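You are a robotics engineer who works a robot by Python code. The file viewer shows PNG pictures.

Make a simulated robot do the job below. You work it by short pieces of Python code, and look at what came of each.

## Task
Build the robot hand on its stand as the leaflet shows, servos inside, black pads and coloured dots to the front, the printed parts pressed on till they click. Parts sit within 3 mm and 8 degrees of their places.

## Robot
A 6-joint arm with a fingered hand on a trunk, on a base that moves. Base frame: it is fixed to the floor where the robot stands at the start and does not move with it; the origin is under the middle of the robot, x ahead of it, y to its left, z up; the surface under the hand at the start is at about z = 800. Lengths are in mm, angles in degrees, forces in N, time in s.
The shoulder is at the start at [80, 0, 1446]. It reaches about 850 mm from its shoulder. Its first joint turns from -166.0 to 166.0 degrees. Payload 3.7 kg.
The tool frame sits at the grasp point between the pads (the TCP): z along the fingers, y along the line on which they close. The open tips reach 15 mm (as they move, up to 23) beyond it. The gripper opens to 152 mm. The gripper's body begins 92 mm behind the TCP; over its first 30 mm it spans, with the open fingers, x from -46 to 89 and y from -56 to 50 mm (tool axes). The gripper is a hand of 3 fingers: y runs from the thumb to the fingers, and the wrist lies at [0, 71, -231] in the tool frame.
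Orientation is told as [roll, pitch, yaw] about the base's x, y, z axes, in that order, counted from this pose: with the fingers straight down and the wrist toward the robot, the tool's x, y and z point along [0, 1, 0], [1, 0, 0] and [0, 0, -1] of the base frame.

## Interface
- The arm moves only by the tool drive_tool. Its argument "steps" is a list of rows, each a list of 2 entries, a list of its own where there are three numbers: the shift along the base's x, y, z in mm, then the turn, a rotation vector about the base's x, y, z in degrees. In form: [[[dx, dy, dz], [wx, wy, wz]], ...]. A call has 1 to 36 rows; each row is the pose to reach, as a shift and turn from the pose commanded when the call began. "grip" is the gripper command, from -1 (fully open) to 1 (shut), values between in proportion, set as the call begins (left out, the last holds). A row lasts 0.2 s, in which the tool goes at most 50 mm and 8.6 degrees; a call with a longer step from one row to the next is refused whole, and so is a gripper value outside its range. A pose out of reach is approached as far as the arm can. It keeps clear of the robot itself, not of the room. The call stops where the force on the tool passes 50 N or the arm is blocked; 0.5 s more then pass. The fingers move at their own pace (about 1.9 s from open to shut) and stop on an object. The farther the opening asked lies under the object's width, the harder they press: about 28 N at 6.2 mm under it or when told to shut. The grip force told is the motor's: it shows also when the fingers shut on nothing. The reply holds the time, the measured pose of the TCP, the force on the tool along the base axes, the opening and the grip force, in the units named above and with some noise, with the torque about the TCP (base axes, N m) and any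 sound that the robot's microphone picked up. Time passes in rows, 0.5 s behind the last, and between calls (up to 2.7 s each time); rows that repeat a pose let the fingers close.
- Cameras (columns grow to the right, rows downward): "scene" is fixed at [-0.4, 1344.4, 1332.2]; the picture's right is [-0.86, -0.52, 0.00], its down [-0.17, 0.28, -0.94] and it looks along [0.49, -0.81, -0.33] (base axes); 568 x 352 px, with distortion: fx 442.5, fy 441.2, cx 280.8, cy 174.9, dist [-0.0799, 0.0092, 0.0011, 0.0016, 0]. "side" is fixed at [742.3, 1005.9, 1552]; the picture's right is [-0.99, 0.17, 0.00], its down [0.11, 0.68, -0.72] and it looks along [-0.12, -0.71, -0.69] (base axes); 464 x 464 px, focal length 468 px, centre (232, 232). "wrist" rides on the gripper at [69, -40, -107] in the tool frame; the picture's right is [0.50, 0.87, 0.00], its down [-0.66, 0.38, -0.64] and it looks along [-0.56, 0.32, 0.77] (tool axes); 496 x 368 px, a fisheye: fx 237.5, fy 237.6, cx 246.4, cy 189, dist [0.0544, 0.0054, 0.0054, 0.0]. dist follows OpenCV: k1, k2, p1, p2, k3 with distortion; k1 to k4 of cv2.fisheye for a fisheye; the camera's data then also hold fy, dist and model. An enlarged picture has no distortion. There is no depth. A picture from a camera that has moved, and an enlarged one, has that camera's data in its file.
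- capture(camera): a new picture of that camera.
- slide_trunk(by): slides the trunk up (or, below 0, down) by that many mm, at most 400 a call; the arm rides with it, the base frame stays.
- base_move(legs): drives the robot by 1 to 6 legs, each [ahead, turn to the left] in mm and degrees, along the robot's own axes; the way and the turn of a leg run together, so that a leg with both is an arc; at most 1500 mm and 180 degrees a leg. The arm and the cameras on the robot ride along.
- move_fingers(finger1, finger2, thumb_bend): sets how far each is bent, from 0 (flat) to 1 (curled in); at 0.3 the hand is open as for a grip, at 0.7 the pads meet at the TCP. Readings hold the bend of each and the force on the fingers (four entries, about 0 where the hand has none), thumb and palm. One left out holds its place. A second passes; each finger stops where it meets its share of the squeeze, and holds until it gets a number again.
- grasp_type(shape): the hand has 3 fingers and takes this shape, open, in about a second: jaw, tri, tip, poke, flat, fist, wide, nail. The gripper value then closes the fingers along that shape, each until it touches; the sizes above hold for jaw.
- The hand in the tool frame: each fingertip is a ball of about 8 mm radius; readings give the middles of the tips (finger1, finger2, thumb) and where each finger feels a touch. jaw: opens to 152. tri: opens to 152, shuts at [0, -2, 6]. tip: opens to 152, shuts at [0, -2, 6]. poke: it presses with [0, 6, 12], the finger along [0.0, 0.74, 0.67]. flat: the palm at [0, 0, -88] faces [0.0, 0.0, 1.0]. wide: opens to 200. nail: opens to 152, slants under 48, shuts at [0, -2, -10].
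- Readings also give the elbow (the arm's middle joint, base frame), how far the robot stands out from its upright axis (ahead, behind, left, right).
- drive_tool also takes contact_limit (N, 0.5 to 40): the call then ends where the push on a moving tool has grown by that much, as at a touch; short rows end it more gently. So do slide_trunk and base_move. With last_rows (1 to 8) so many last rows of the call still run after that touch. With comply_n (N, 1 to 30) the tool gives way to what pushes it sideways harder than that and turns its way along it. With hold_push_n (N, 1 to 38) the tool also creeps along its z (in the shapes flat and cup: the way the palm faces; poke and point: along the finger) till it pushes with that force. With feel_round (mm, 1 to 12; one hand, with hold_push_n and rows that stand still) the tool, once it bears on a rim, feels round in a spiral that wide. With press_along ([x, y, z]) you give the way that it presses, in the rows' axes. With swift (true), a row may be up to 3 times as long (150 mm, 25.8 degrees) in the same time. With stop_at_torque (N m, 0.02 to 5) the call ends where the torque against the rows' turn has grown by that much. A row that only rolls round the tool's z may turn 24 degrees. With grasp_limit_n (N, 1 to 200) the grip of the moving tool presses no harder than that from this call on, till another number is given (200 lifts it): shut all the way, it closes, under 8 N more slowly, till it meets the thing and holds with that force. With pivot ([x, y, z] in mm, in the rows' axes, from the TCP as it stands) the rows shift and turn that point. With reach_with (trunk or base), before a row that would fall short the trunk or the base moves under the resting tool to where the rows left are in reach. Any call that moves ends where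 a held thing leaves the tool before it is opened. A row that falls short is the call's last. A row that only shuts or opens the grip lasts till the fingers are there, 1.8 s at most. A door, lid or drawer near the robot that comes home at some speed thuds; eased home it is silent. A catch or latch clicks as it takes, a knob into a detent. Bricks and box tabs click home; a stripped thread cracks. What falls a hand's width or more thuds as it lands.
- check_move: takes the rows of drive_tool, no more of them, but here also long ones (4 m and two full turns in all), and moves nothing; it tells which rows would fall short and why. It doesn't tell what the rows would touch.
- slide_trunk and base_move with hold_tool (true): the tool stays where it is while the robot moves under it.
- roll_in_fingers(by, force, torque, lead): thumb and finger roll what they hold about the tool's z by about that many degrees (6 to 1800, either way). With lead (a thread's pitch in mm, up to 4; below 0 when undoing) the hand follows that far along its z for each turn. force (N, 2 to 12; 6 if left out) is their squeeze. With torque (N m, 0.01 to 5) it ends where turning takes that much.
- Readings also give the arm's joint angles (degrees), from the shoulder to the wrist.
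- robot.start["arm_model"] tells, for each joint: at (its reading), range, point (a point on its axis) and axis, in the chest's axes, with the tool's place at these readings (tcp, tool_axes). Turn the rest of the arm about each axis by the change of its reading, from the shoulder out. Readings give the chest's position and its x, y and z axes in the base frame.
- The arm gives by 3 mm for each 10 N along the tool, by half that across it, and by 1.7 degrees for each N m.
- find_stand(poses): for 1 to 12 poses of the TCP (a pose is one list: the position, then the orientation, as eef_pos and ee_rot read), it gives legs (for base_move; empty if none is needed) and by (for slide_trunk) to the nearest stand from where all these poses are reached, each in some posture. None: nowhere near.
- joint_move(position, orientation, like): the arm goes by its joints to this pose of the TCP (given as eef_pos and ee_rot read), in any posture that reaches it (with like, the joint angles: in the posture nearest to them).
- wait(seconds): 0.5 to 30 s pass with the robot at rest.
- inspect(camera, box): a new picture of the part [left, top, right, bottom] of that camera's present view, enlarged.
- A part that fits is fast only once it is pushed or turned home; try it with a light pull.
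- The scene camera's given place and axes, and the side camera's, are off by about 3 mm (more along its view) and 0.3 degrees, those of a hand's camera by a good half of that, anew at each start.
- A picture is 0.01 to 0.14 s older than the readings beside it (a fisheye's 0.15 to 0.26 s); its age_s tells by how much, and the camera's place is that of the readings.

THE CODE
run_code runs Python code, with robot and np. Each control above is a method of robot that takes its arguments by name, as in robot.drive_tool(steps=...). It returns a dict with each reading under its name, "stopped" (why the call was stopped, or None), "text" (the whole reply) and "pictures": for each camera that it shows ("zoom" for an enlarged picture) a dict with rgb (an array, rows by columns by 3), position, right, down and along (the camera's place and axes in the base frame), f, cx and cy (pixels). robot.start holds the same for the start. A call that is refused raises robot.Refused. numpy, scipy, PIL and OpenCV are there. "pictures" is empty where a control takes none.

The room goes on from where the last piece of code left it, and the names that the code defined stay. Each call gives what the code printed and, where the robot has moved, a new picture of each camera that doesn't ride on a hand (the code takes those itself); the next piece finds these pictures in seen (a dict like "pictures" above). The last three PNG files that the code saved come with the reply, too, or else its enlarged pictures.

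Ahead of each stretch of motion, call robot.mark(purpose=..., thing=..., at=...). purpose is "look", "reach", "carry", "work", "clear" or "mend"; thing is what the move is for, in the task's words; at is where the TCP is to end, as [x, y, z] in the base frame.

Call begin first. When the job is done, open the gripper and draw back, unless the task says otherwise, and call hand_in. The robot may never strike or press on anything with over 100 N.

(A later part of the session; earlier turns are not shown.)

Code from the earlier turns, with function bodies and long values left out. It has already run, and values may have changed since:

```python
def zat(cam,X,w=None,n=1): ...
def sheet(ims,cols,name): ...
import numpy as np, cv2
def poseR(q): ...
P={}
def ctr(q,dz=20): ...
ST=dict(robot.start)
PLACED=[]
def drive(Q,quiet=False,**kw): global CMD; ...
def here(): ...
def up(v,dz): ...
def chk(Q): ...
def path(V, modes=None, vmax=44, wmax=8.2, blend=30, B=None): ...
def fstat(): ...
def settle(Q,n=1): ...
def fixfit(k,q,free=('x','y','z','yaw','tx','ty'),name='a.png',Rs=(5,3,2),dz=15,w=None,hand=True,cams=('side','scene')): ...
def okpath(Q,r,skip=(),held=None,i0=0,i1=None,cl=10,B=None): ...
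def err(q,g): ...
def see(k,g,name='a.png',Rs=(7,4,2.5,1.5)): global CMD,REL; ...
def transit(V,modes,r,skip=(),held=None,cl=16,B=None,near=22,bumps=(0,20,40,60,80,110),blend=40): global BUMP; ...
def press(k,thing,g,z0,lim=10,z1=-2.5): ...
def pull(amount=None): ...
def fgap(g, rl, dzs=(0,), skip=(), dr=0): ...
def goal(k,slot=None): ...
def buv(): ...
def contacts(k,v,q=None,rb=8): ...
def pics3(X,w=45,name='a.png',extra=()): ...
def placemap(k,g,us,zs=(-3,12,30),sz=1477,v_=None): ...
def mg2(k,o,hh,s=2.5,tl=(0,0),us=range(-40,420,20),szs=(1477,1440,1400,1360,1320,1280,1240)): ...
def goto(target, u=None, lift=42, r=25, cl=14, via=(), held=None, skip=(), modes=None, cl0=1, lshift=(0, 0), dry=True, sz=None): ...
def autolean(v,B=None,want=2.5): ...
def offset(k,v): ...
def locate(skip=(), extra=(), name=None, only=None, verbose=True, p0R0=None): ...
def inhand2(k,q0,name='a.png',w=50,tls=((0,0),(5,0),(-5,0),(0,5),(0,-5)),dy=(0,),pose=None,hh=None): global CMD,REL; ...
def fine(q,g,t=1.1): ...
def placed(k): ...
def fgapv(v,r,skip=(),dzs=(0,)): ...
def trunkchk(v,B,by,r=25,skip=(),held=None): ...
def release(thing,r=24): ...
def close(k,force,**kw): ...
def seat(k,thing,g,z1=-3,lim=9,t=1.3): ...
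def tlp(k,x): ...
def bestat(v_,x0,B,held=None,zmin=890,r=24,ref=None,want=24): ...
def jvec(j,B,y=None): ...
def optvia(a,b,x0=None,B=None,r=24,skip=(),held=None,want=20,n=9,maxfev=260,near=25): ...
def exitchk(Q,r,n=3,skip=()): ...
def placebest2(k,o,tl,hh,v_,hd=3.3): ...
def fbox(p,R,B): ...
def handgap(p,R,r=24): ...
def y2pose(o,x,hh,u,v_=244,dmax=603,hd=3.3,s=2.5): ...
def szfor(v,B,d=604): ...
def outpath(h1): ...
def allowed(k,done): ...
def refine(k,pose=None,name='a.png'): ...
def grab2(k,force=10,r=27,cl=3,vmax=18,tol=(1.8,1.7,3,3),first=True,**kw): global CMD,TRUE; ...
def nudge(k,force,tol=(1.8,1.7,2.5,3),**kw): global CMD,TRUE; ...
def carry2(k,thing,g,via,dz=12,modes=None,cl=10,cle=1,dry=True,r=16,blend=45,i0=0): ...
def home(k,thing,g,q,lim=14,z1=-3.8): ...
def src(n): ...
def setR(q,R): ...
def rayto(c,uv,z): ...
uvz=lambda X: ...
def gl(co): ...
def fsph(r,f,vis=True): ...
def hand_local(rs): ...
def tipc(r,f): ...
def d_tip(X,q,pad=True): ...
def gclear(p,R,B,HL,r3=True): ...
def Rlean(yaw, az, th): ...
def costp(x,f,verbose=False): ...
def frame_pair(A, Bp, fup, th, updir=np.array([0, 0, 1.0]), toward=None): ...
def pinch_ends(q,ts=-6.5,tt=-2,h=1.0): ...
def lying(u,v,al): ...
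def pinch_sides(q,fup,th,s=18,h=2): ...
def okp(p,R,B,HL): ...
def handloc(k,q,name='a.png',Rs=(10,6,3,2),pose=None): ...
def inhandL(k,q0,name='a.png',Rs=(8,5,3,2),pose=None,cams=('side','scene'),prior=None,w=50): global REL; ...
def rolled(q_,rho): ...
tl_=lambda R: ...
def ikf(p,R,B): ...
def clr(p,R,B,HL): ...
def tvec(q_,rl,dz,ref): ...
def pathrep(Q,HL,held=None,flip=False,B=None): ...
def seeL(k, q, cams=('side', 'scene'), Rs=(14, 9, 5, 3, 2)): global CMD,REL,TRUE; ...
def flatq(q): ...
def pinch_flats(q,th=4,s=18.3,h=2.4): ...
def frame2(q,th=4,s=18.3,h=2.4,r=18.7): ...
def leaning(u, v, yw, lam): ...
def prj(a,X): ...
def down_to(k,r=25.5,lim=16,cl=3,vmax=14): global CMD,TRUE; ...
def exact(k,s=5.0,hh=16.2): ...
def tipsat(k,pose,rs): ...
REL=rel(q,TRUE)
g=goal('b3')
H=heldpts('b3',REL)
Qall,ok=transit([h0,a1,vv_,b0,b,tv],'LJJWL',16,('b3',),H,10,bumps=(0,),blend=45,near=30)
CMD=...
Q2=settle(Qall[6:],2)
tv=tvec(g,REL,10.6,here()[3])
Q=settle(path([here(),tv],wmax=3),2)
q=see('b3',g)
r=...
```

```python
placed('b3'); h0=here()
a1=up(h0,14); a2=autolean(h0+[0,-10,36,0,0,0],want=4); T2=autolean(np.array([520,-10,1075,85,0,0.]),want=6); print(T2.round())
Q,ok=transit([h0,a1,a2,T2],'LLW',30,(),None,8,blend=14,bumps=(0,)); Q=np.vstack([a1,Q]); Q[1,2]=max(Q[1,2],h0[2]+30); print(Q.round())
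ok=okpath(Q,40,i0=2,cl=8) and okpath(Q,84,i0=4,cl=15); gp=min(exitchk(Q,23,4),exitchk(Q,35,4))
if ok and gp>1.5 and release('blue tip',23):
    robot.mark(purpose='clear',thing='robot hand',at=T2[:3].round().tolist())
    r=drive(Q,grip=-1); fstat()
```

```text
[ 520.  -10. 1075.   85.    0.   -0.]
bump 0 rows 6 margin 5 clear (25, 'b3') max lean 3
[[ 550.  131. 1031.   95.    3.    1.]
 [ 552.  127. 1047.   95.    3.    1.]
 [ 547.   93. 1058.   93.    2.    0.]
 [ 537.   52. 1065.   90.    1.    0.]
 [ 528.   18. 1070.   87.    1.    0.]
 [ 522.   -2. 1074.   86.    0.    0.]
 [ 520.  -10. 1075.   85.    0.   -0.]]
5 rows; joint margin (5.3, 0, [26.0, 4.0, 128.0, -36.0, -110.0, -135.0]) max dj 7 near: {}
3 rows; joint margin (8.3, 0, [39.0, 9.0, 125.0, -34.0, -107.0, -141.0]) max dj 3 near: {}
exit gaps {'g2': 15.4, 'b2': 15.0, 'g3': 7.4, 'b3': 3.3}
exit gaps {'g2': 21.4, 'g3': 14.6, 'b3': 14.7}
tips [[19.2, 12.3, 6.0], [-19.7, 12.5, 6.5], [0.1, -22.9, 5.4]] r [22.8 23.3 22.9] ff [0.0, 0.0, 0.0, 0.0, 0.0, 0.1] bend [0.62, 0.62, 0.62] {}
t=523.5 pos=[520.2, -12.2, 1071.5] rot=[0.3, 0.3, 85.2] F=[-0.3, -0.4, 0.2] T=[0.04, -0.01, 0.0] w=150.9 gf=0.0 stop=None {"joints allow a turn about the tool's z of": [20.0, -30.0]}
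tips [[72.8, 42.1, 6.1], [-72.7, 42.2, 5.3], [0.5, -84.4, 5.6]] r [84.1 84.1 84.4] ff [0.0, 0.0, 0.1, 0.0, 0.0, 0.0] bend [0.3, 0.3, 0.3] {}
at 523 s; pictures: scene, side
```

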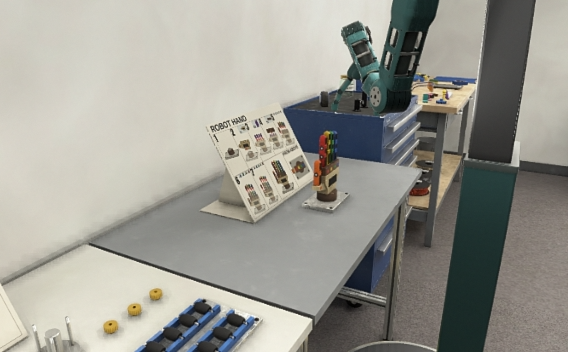

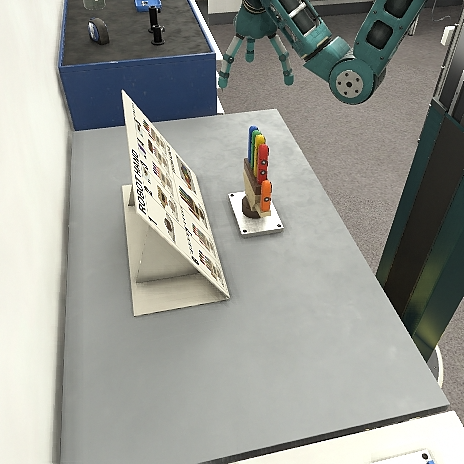

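```python
for k in [n for n in PLACED if n[0]!='s']:
    try:
        q_=fixfit(k,P[k],name=None,w=None if k in('palm','bar') else 70,dz=14); print(k,err(q_,P[k]))
    except Exception as e: print(k,e)
z1=robot.inspect(camera='scene',box=[262,122,392,218])['pictures']['zoom']; z2=robot.inspect(camera='side',box=[198,120,318,240])['pictures']['zoom']
z3=robot.inspect(camera='scene',box=[200,98,320,224])['pictures']['zoom']; Wp=robot.capture(camera='wrist')['pictures']['wrist']
sheet([cv2.resize(z1['rgb'],None,fx=1.8,fy=1.8,interpolation=cv2.INTER_CUBIC),cv2.resize(z2['rgb'],None,fx=1.4,fy=1.4,interpolation=cv2.INTER_CUBIC)],2,'a.png')
z4=robot.inspect(camera='scene',box=[232,150,316,224])['pictures']['zoom']
sheet([cv2.resize(z4['rgb'],None,fx=1.8,fy=1.8,interpolation=cv2.INTER_CUBIC),cv2.resize(Wp['rgb'],None,fx=1.6,fy=1.6)],2,'b.png'); print(PLACED)
```

```text
palm err x=0.0 y=-0.0 dz=0.2 yaw=-0.1 tilt=0.2,0.2 q=[  0.17   0.83 359.  ]
bar err x=-0.2 y=-0.4 dz=-0.8 yaw=-0.0 tilt=-0.5,0.0 q=[  0.34   0.71 127.  ]
o1 err x=0.0 y=0.1 dz=0.1 yaw=-0.2 tilt=-0.6,0.0 q=[  0.22   0.99 287.  ]
g1 err x=-0.1 y=-0.5 dz=0.5 yaw=-0.3 tilt=0.5,0.1 q=[ 0.18  0.98 97.  ]
y1 err x=0.1 y=-0.4 dz=0.5 yaw=-0.6 tilt=0.0,-0.0 q=[  0.19   0.97 115.  ]
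b1 err x=-0.2 y=-0.1 dz=0.5 yaw=-0.3 tilt=0.4,-0.0 q=[ 0.17  0.98 81.  ]
r1 err x=0.2 y=0.0 dz=0.1 yaw=0.2 tilt=-0.3,0.0 q=[  0.23   0.95 206.  ]
y2 err x=0.2 y=-0.4 dz=0.7 yaw=-1.1 tilt=-0.8,-0.1 q=[ 0.18  0.96 81.  ]
g2 err x=0.1 y=-0.5 dz=0.6 yaw=-0.4 tilt=-0.3,-0.1 q=[ 0.14  0.97 78.  ]
b2 err x=-0.1 y=-0.1 dz=0.7 yaw=-0.5 tilt=0.6,0.1 q=[ 0.17  0.95 81.  ]
r2 err x=0.2 y=-0.0 dz=0.3 yaw=0.5 tilt=-0.7,0.2 q=[  0.21   0.95 174.  ]
o3 err x=0.0 y=0.2 dz=0.9 yaw=1.9 tilt=-0.5,0.5 q=[  0.21   0.94 251.  ]
y3 err x=0.0 y=-0.1 dz=1.7 yaw=0.8 tilt=-1.3,0.9 q=[  0.25   0.94 149.  ]
g3 err x=-0.2 y=-0.5 dz=0.8 yaw=3.4 tilt=-0.1,0.8 q=[  0.21   0.9  119.  ]
r3 err x=0.2 y=0.0 dz=1.0 yaw=1.6 tilt=-0.8,0.1 q=[  0.21   0.92 234.  ]
b3 err x=-0.2 y=-0.3 dz=0.9 yaw=0.3 tilt=0.0,0.6 q=[  0.17   0.91 120.  ]
['palm', 's3', 's4', 's2', 's1', 'bar', 'o1', 'g1', 'y1', 'b1', 'r1', 'y2', 'g2', 'b2', 'r2', 'o3', 'y3', 'g3', 'r3', 'b3']
at 523 s; pictures: none, as the robot has not moved
```

```python
sheet([cv2.resize(z1['rgb'],None,fx=1.8,fy=1.8,interpolation=cv2.INTER_CUBIC),cv2.resize(z2['rgb'],None,fx=1.4,fy=1.4,interpolation=cv2.INTER_CUBIC)],2,'f1.png')
sheet([cv2.resize(z4['rgb'],None,fx=1.8,fy=1.8,interpolation=cv2.INTER_CUBIC),cv2.resize(Wp['rgb'],None,fx=1.6,fy=1.6)],2,'f2.png')
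a=zat('scene',ctr(P['y3'],0),w=60,n=3); b=zat('side',ctr(P['y3'],0),w=60,n=3)
sheet([cv2.resize(a['rgb'],None,fx=1.8,fy=1.8,interpolation=cv2.INTER_CUBIC),cv2.resize(b['rgb'],None,fx=1.4,fy=1.4,interpolation=cv2.INTER_CUBIC)],2,'f3.png')
for i in range(2): print(err(fixfit('y3',P['y3'],free=('x','y','z'),name=None,w=50,dz=10),P['y3']), err(fixfit('g3',P['g3'],free=('x','y','z'),name=None,w=50,dz=10),P['g3']))
import os; print(os.getcwd())
```

```text
err x=0.2 y=0.2 dz=1.6 yaw=0.0 tilt=0.0,0.0 q=[  0.39   0.73 215.  ] err x=0.0 y=-0.4 dz=0.8 yaw=0.0 tilt=0.0,0.0 q=[  0.39   0.75 176.  ]
err x=0.2 y=0.1 dz=1.6 yaw=0.0 tilt=0.0,0.0 q=[  0.37   0.73 215.  ] err x=0.0 y=-0.4 dz=0.8 yaw=0.0 tilt=0.0,0.0 q=[  0.37   0.77 176.  ]
/workdir/runs/start0
at 523 s; pictures: none, as the robot has not moved
```

View /workdir/runs/start0/f1.png

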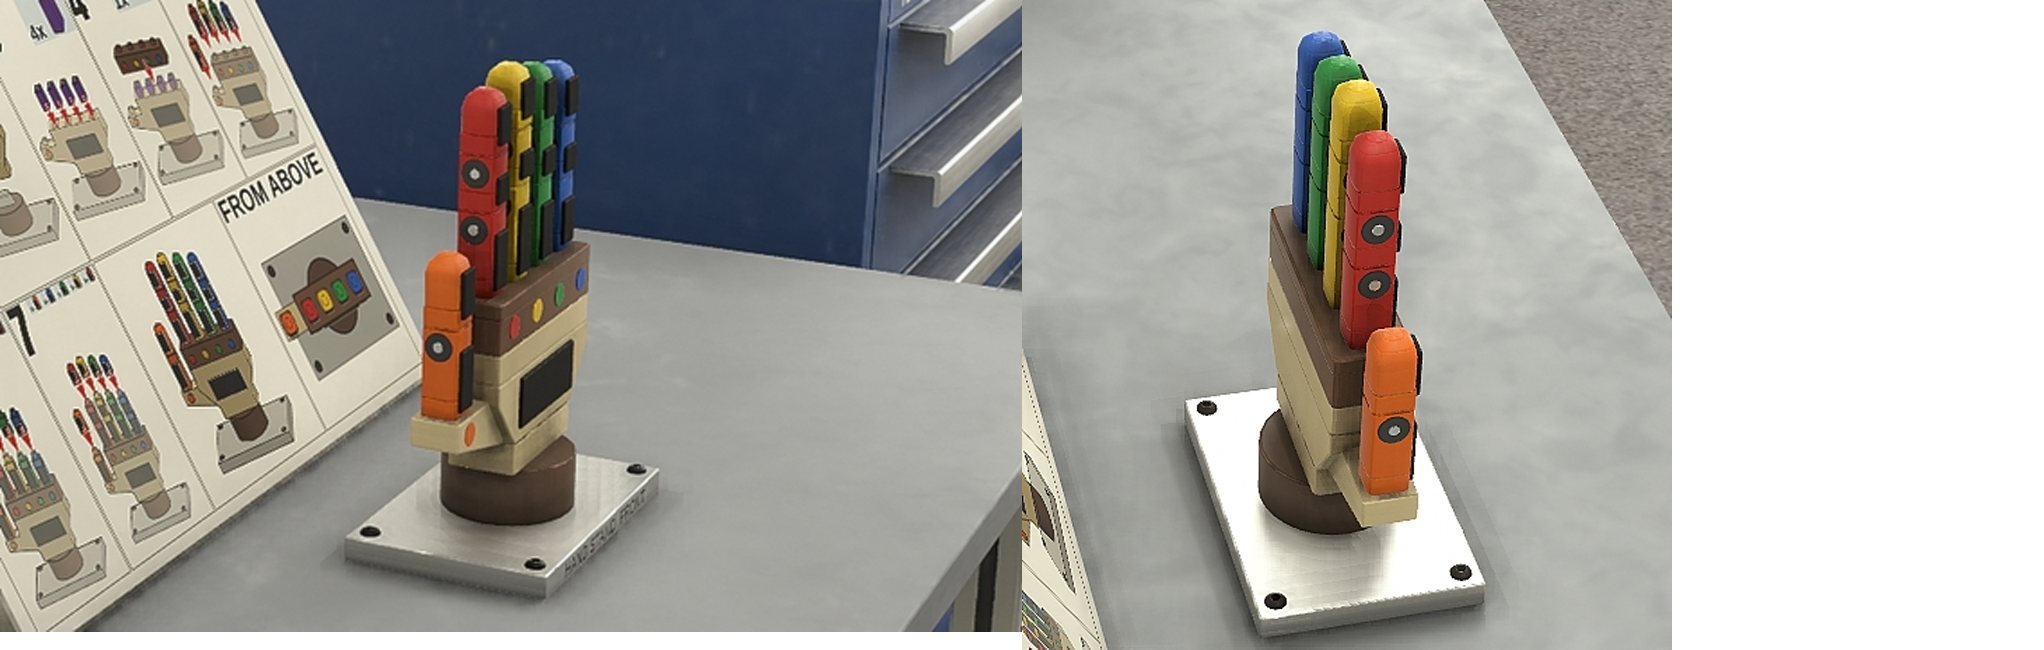

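View /workdir/runs/start0/f2.png

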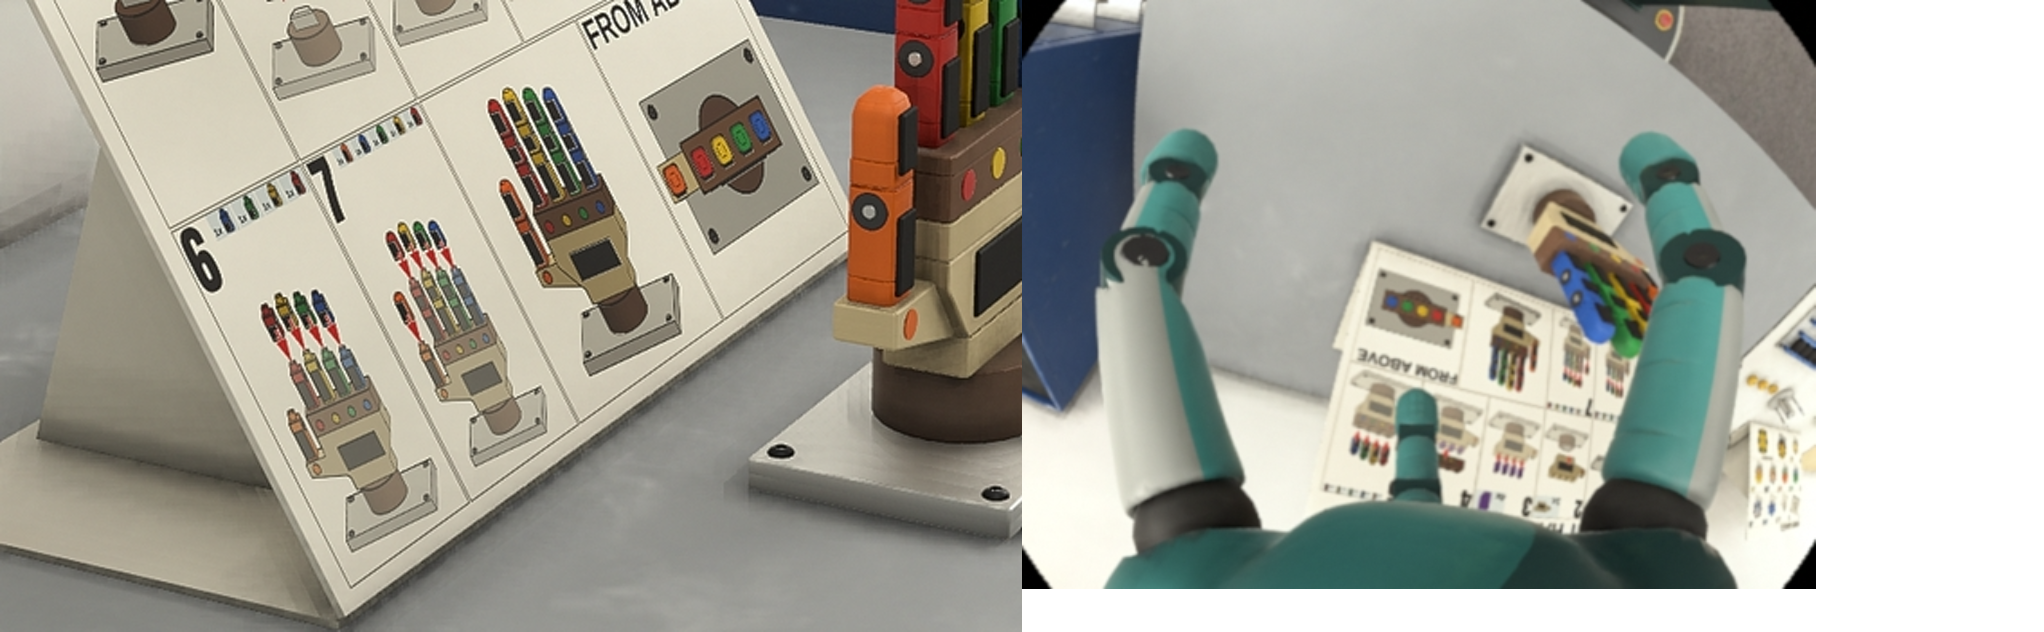

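View /workdir/runs/start0/f3.png

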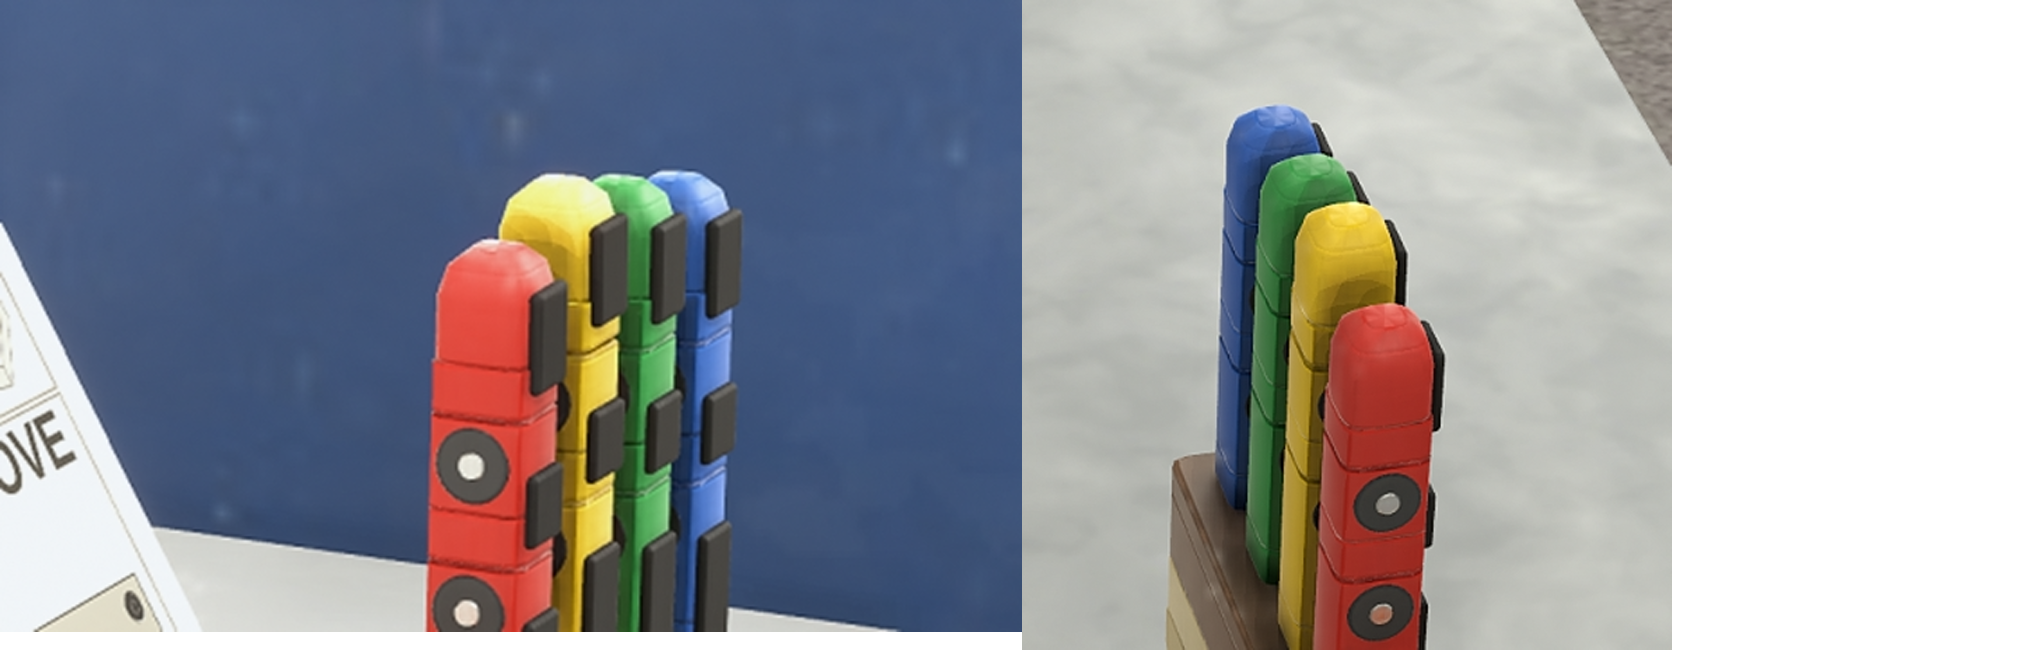

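Request:
hand_in()

```text
Handed in.
```

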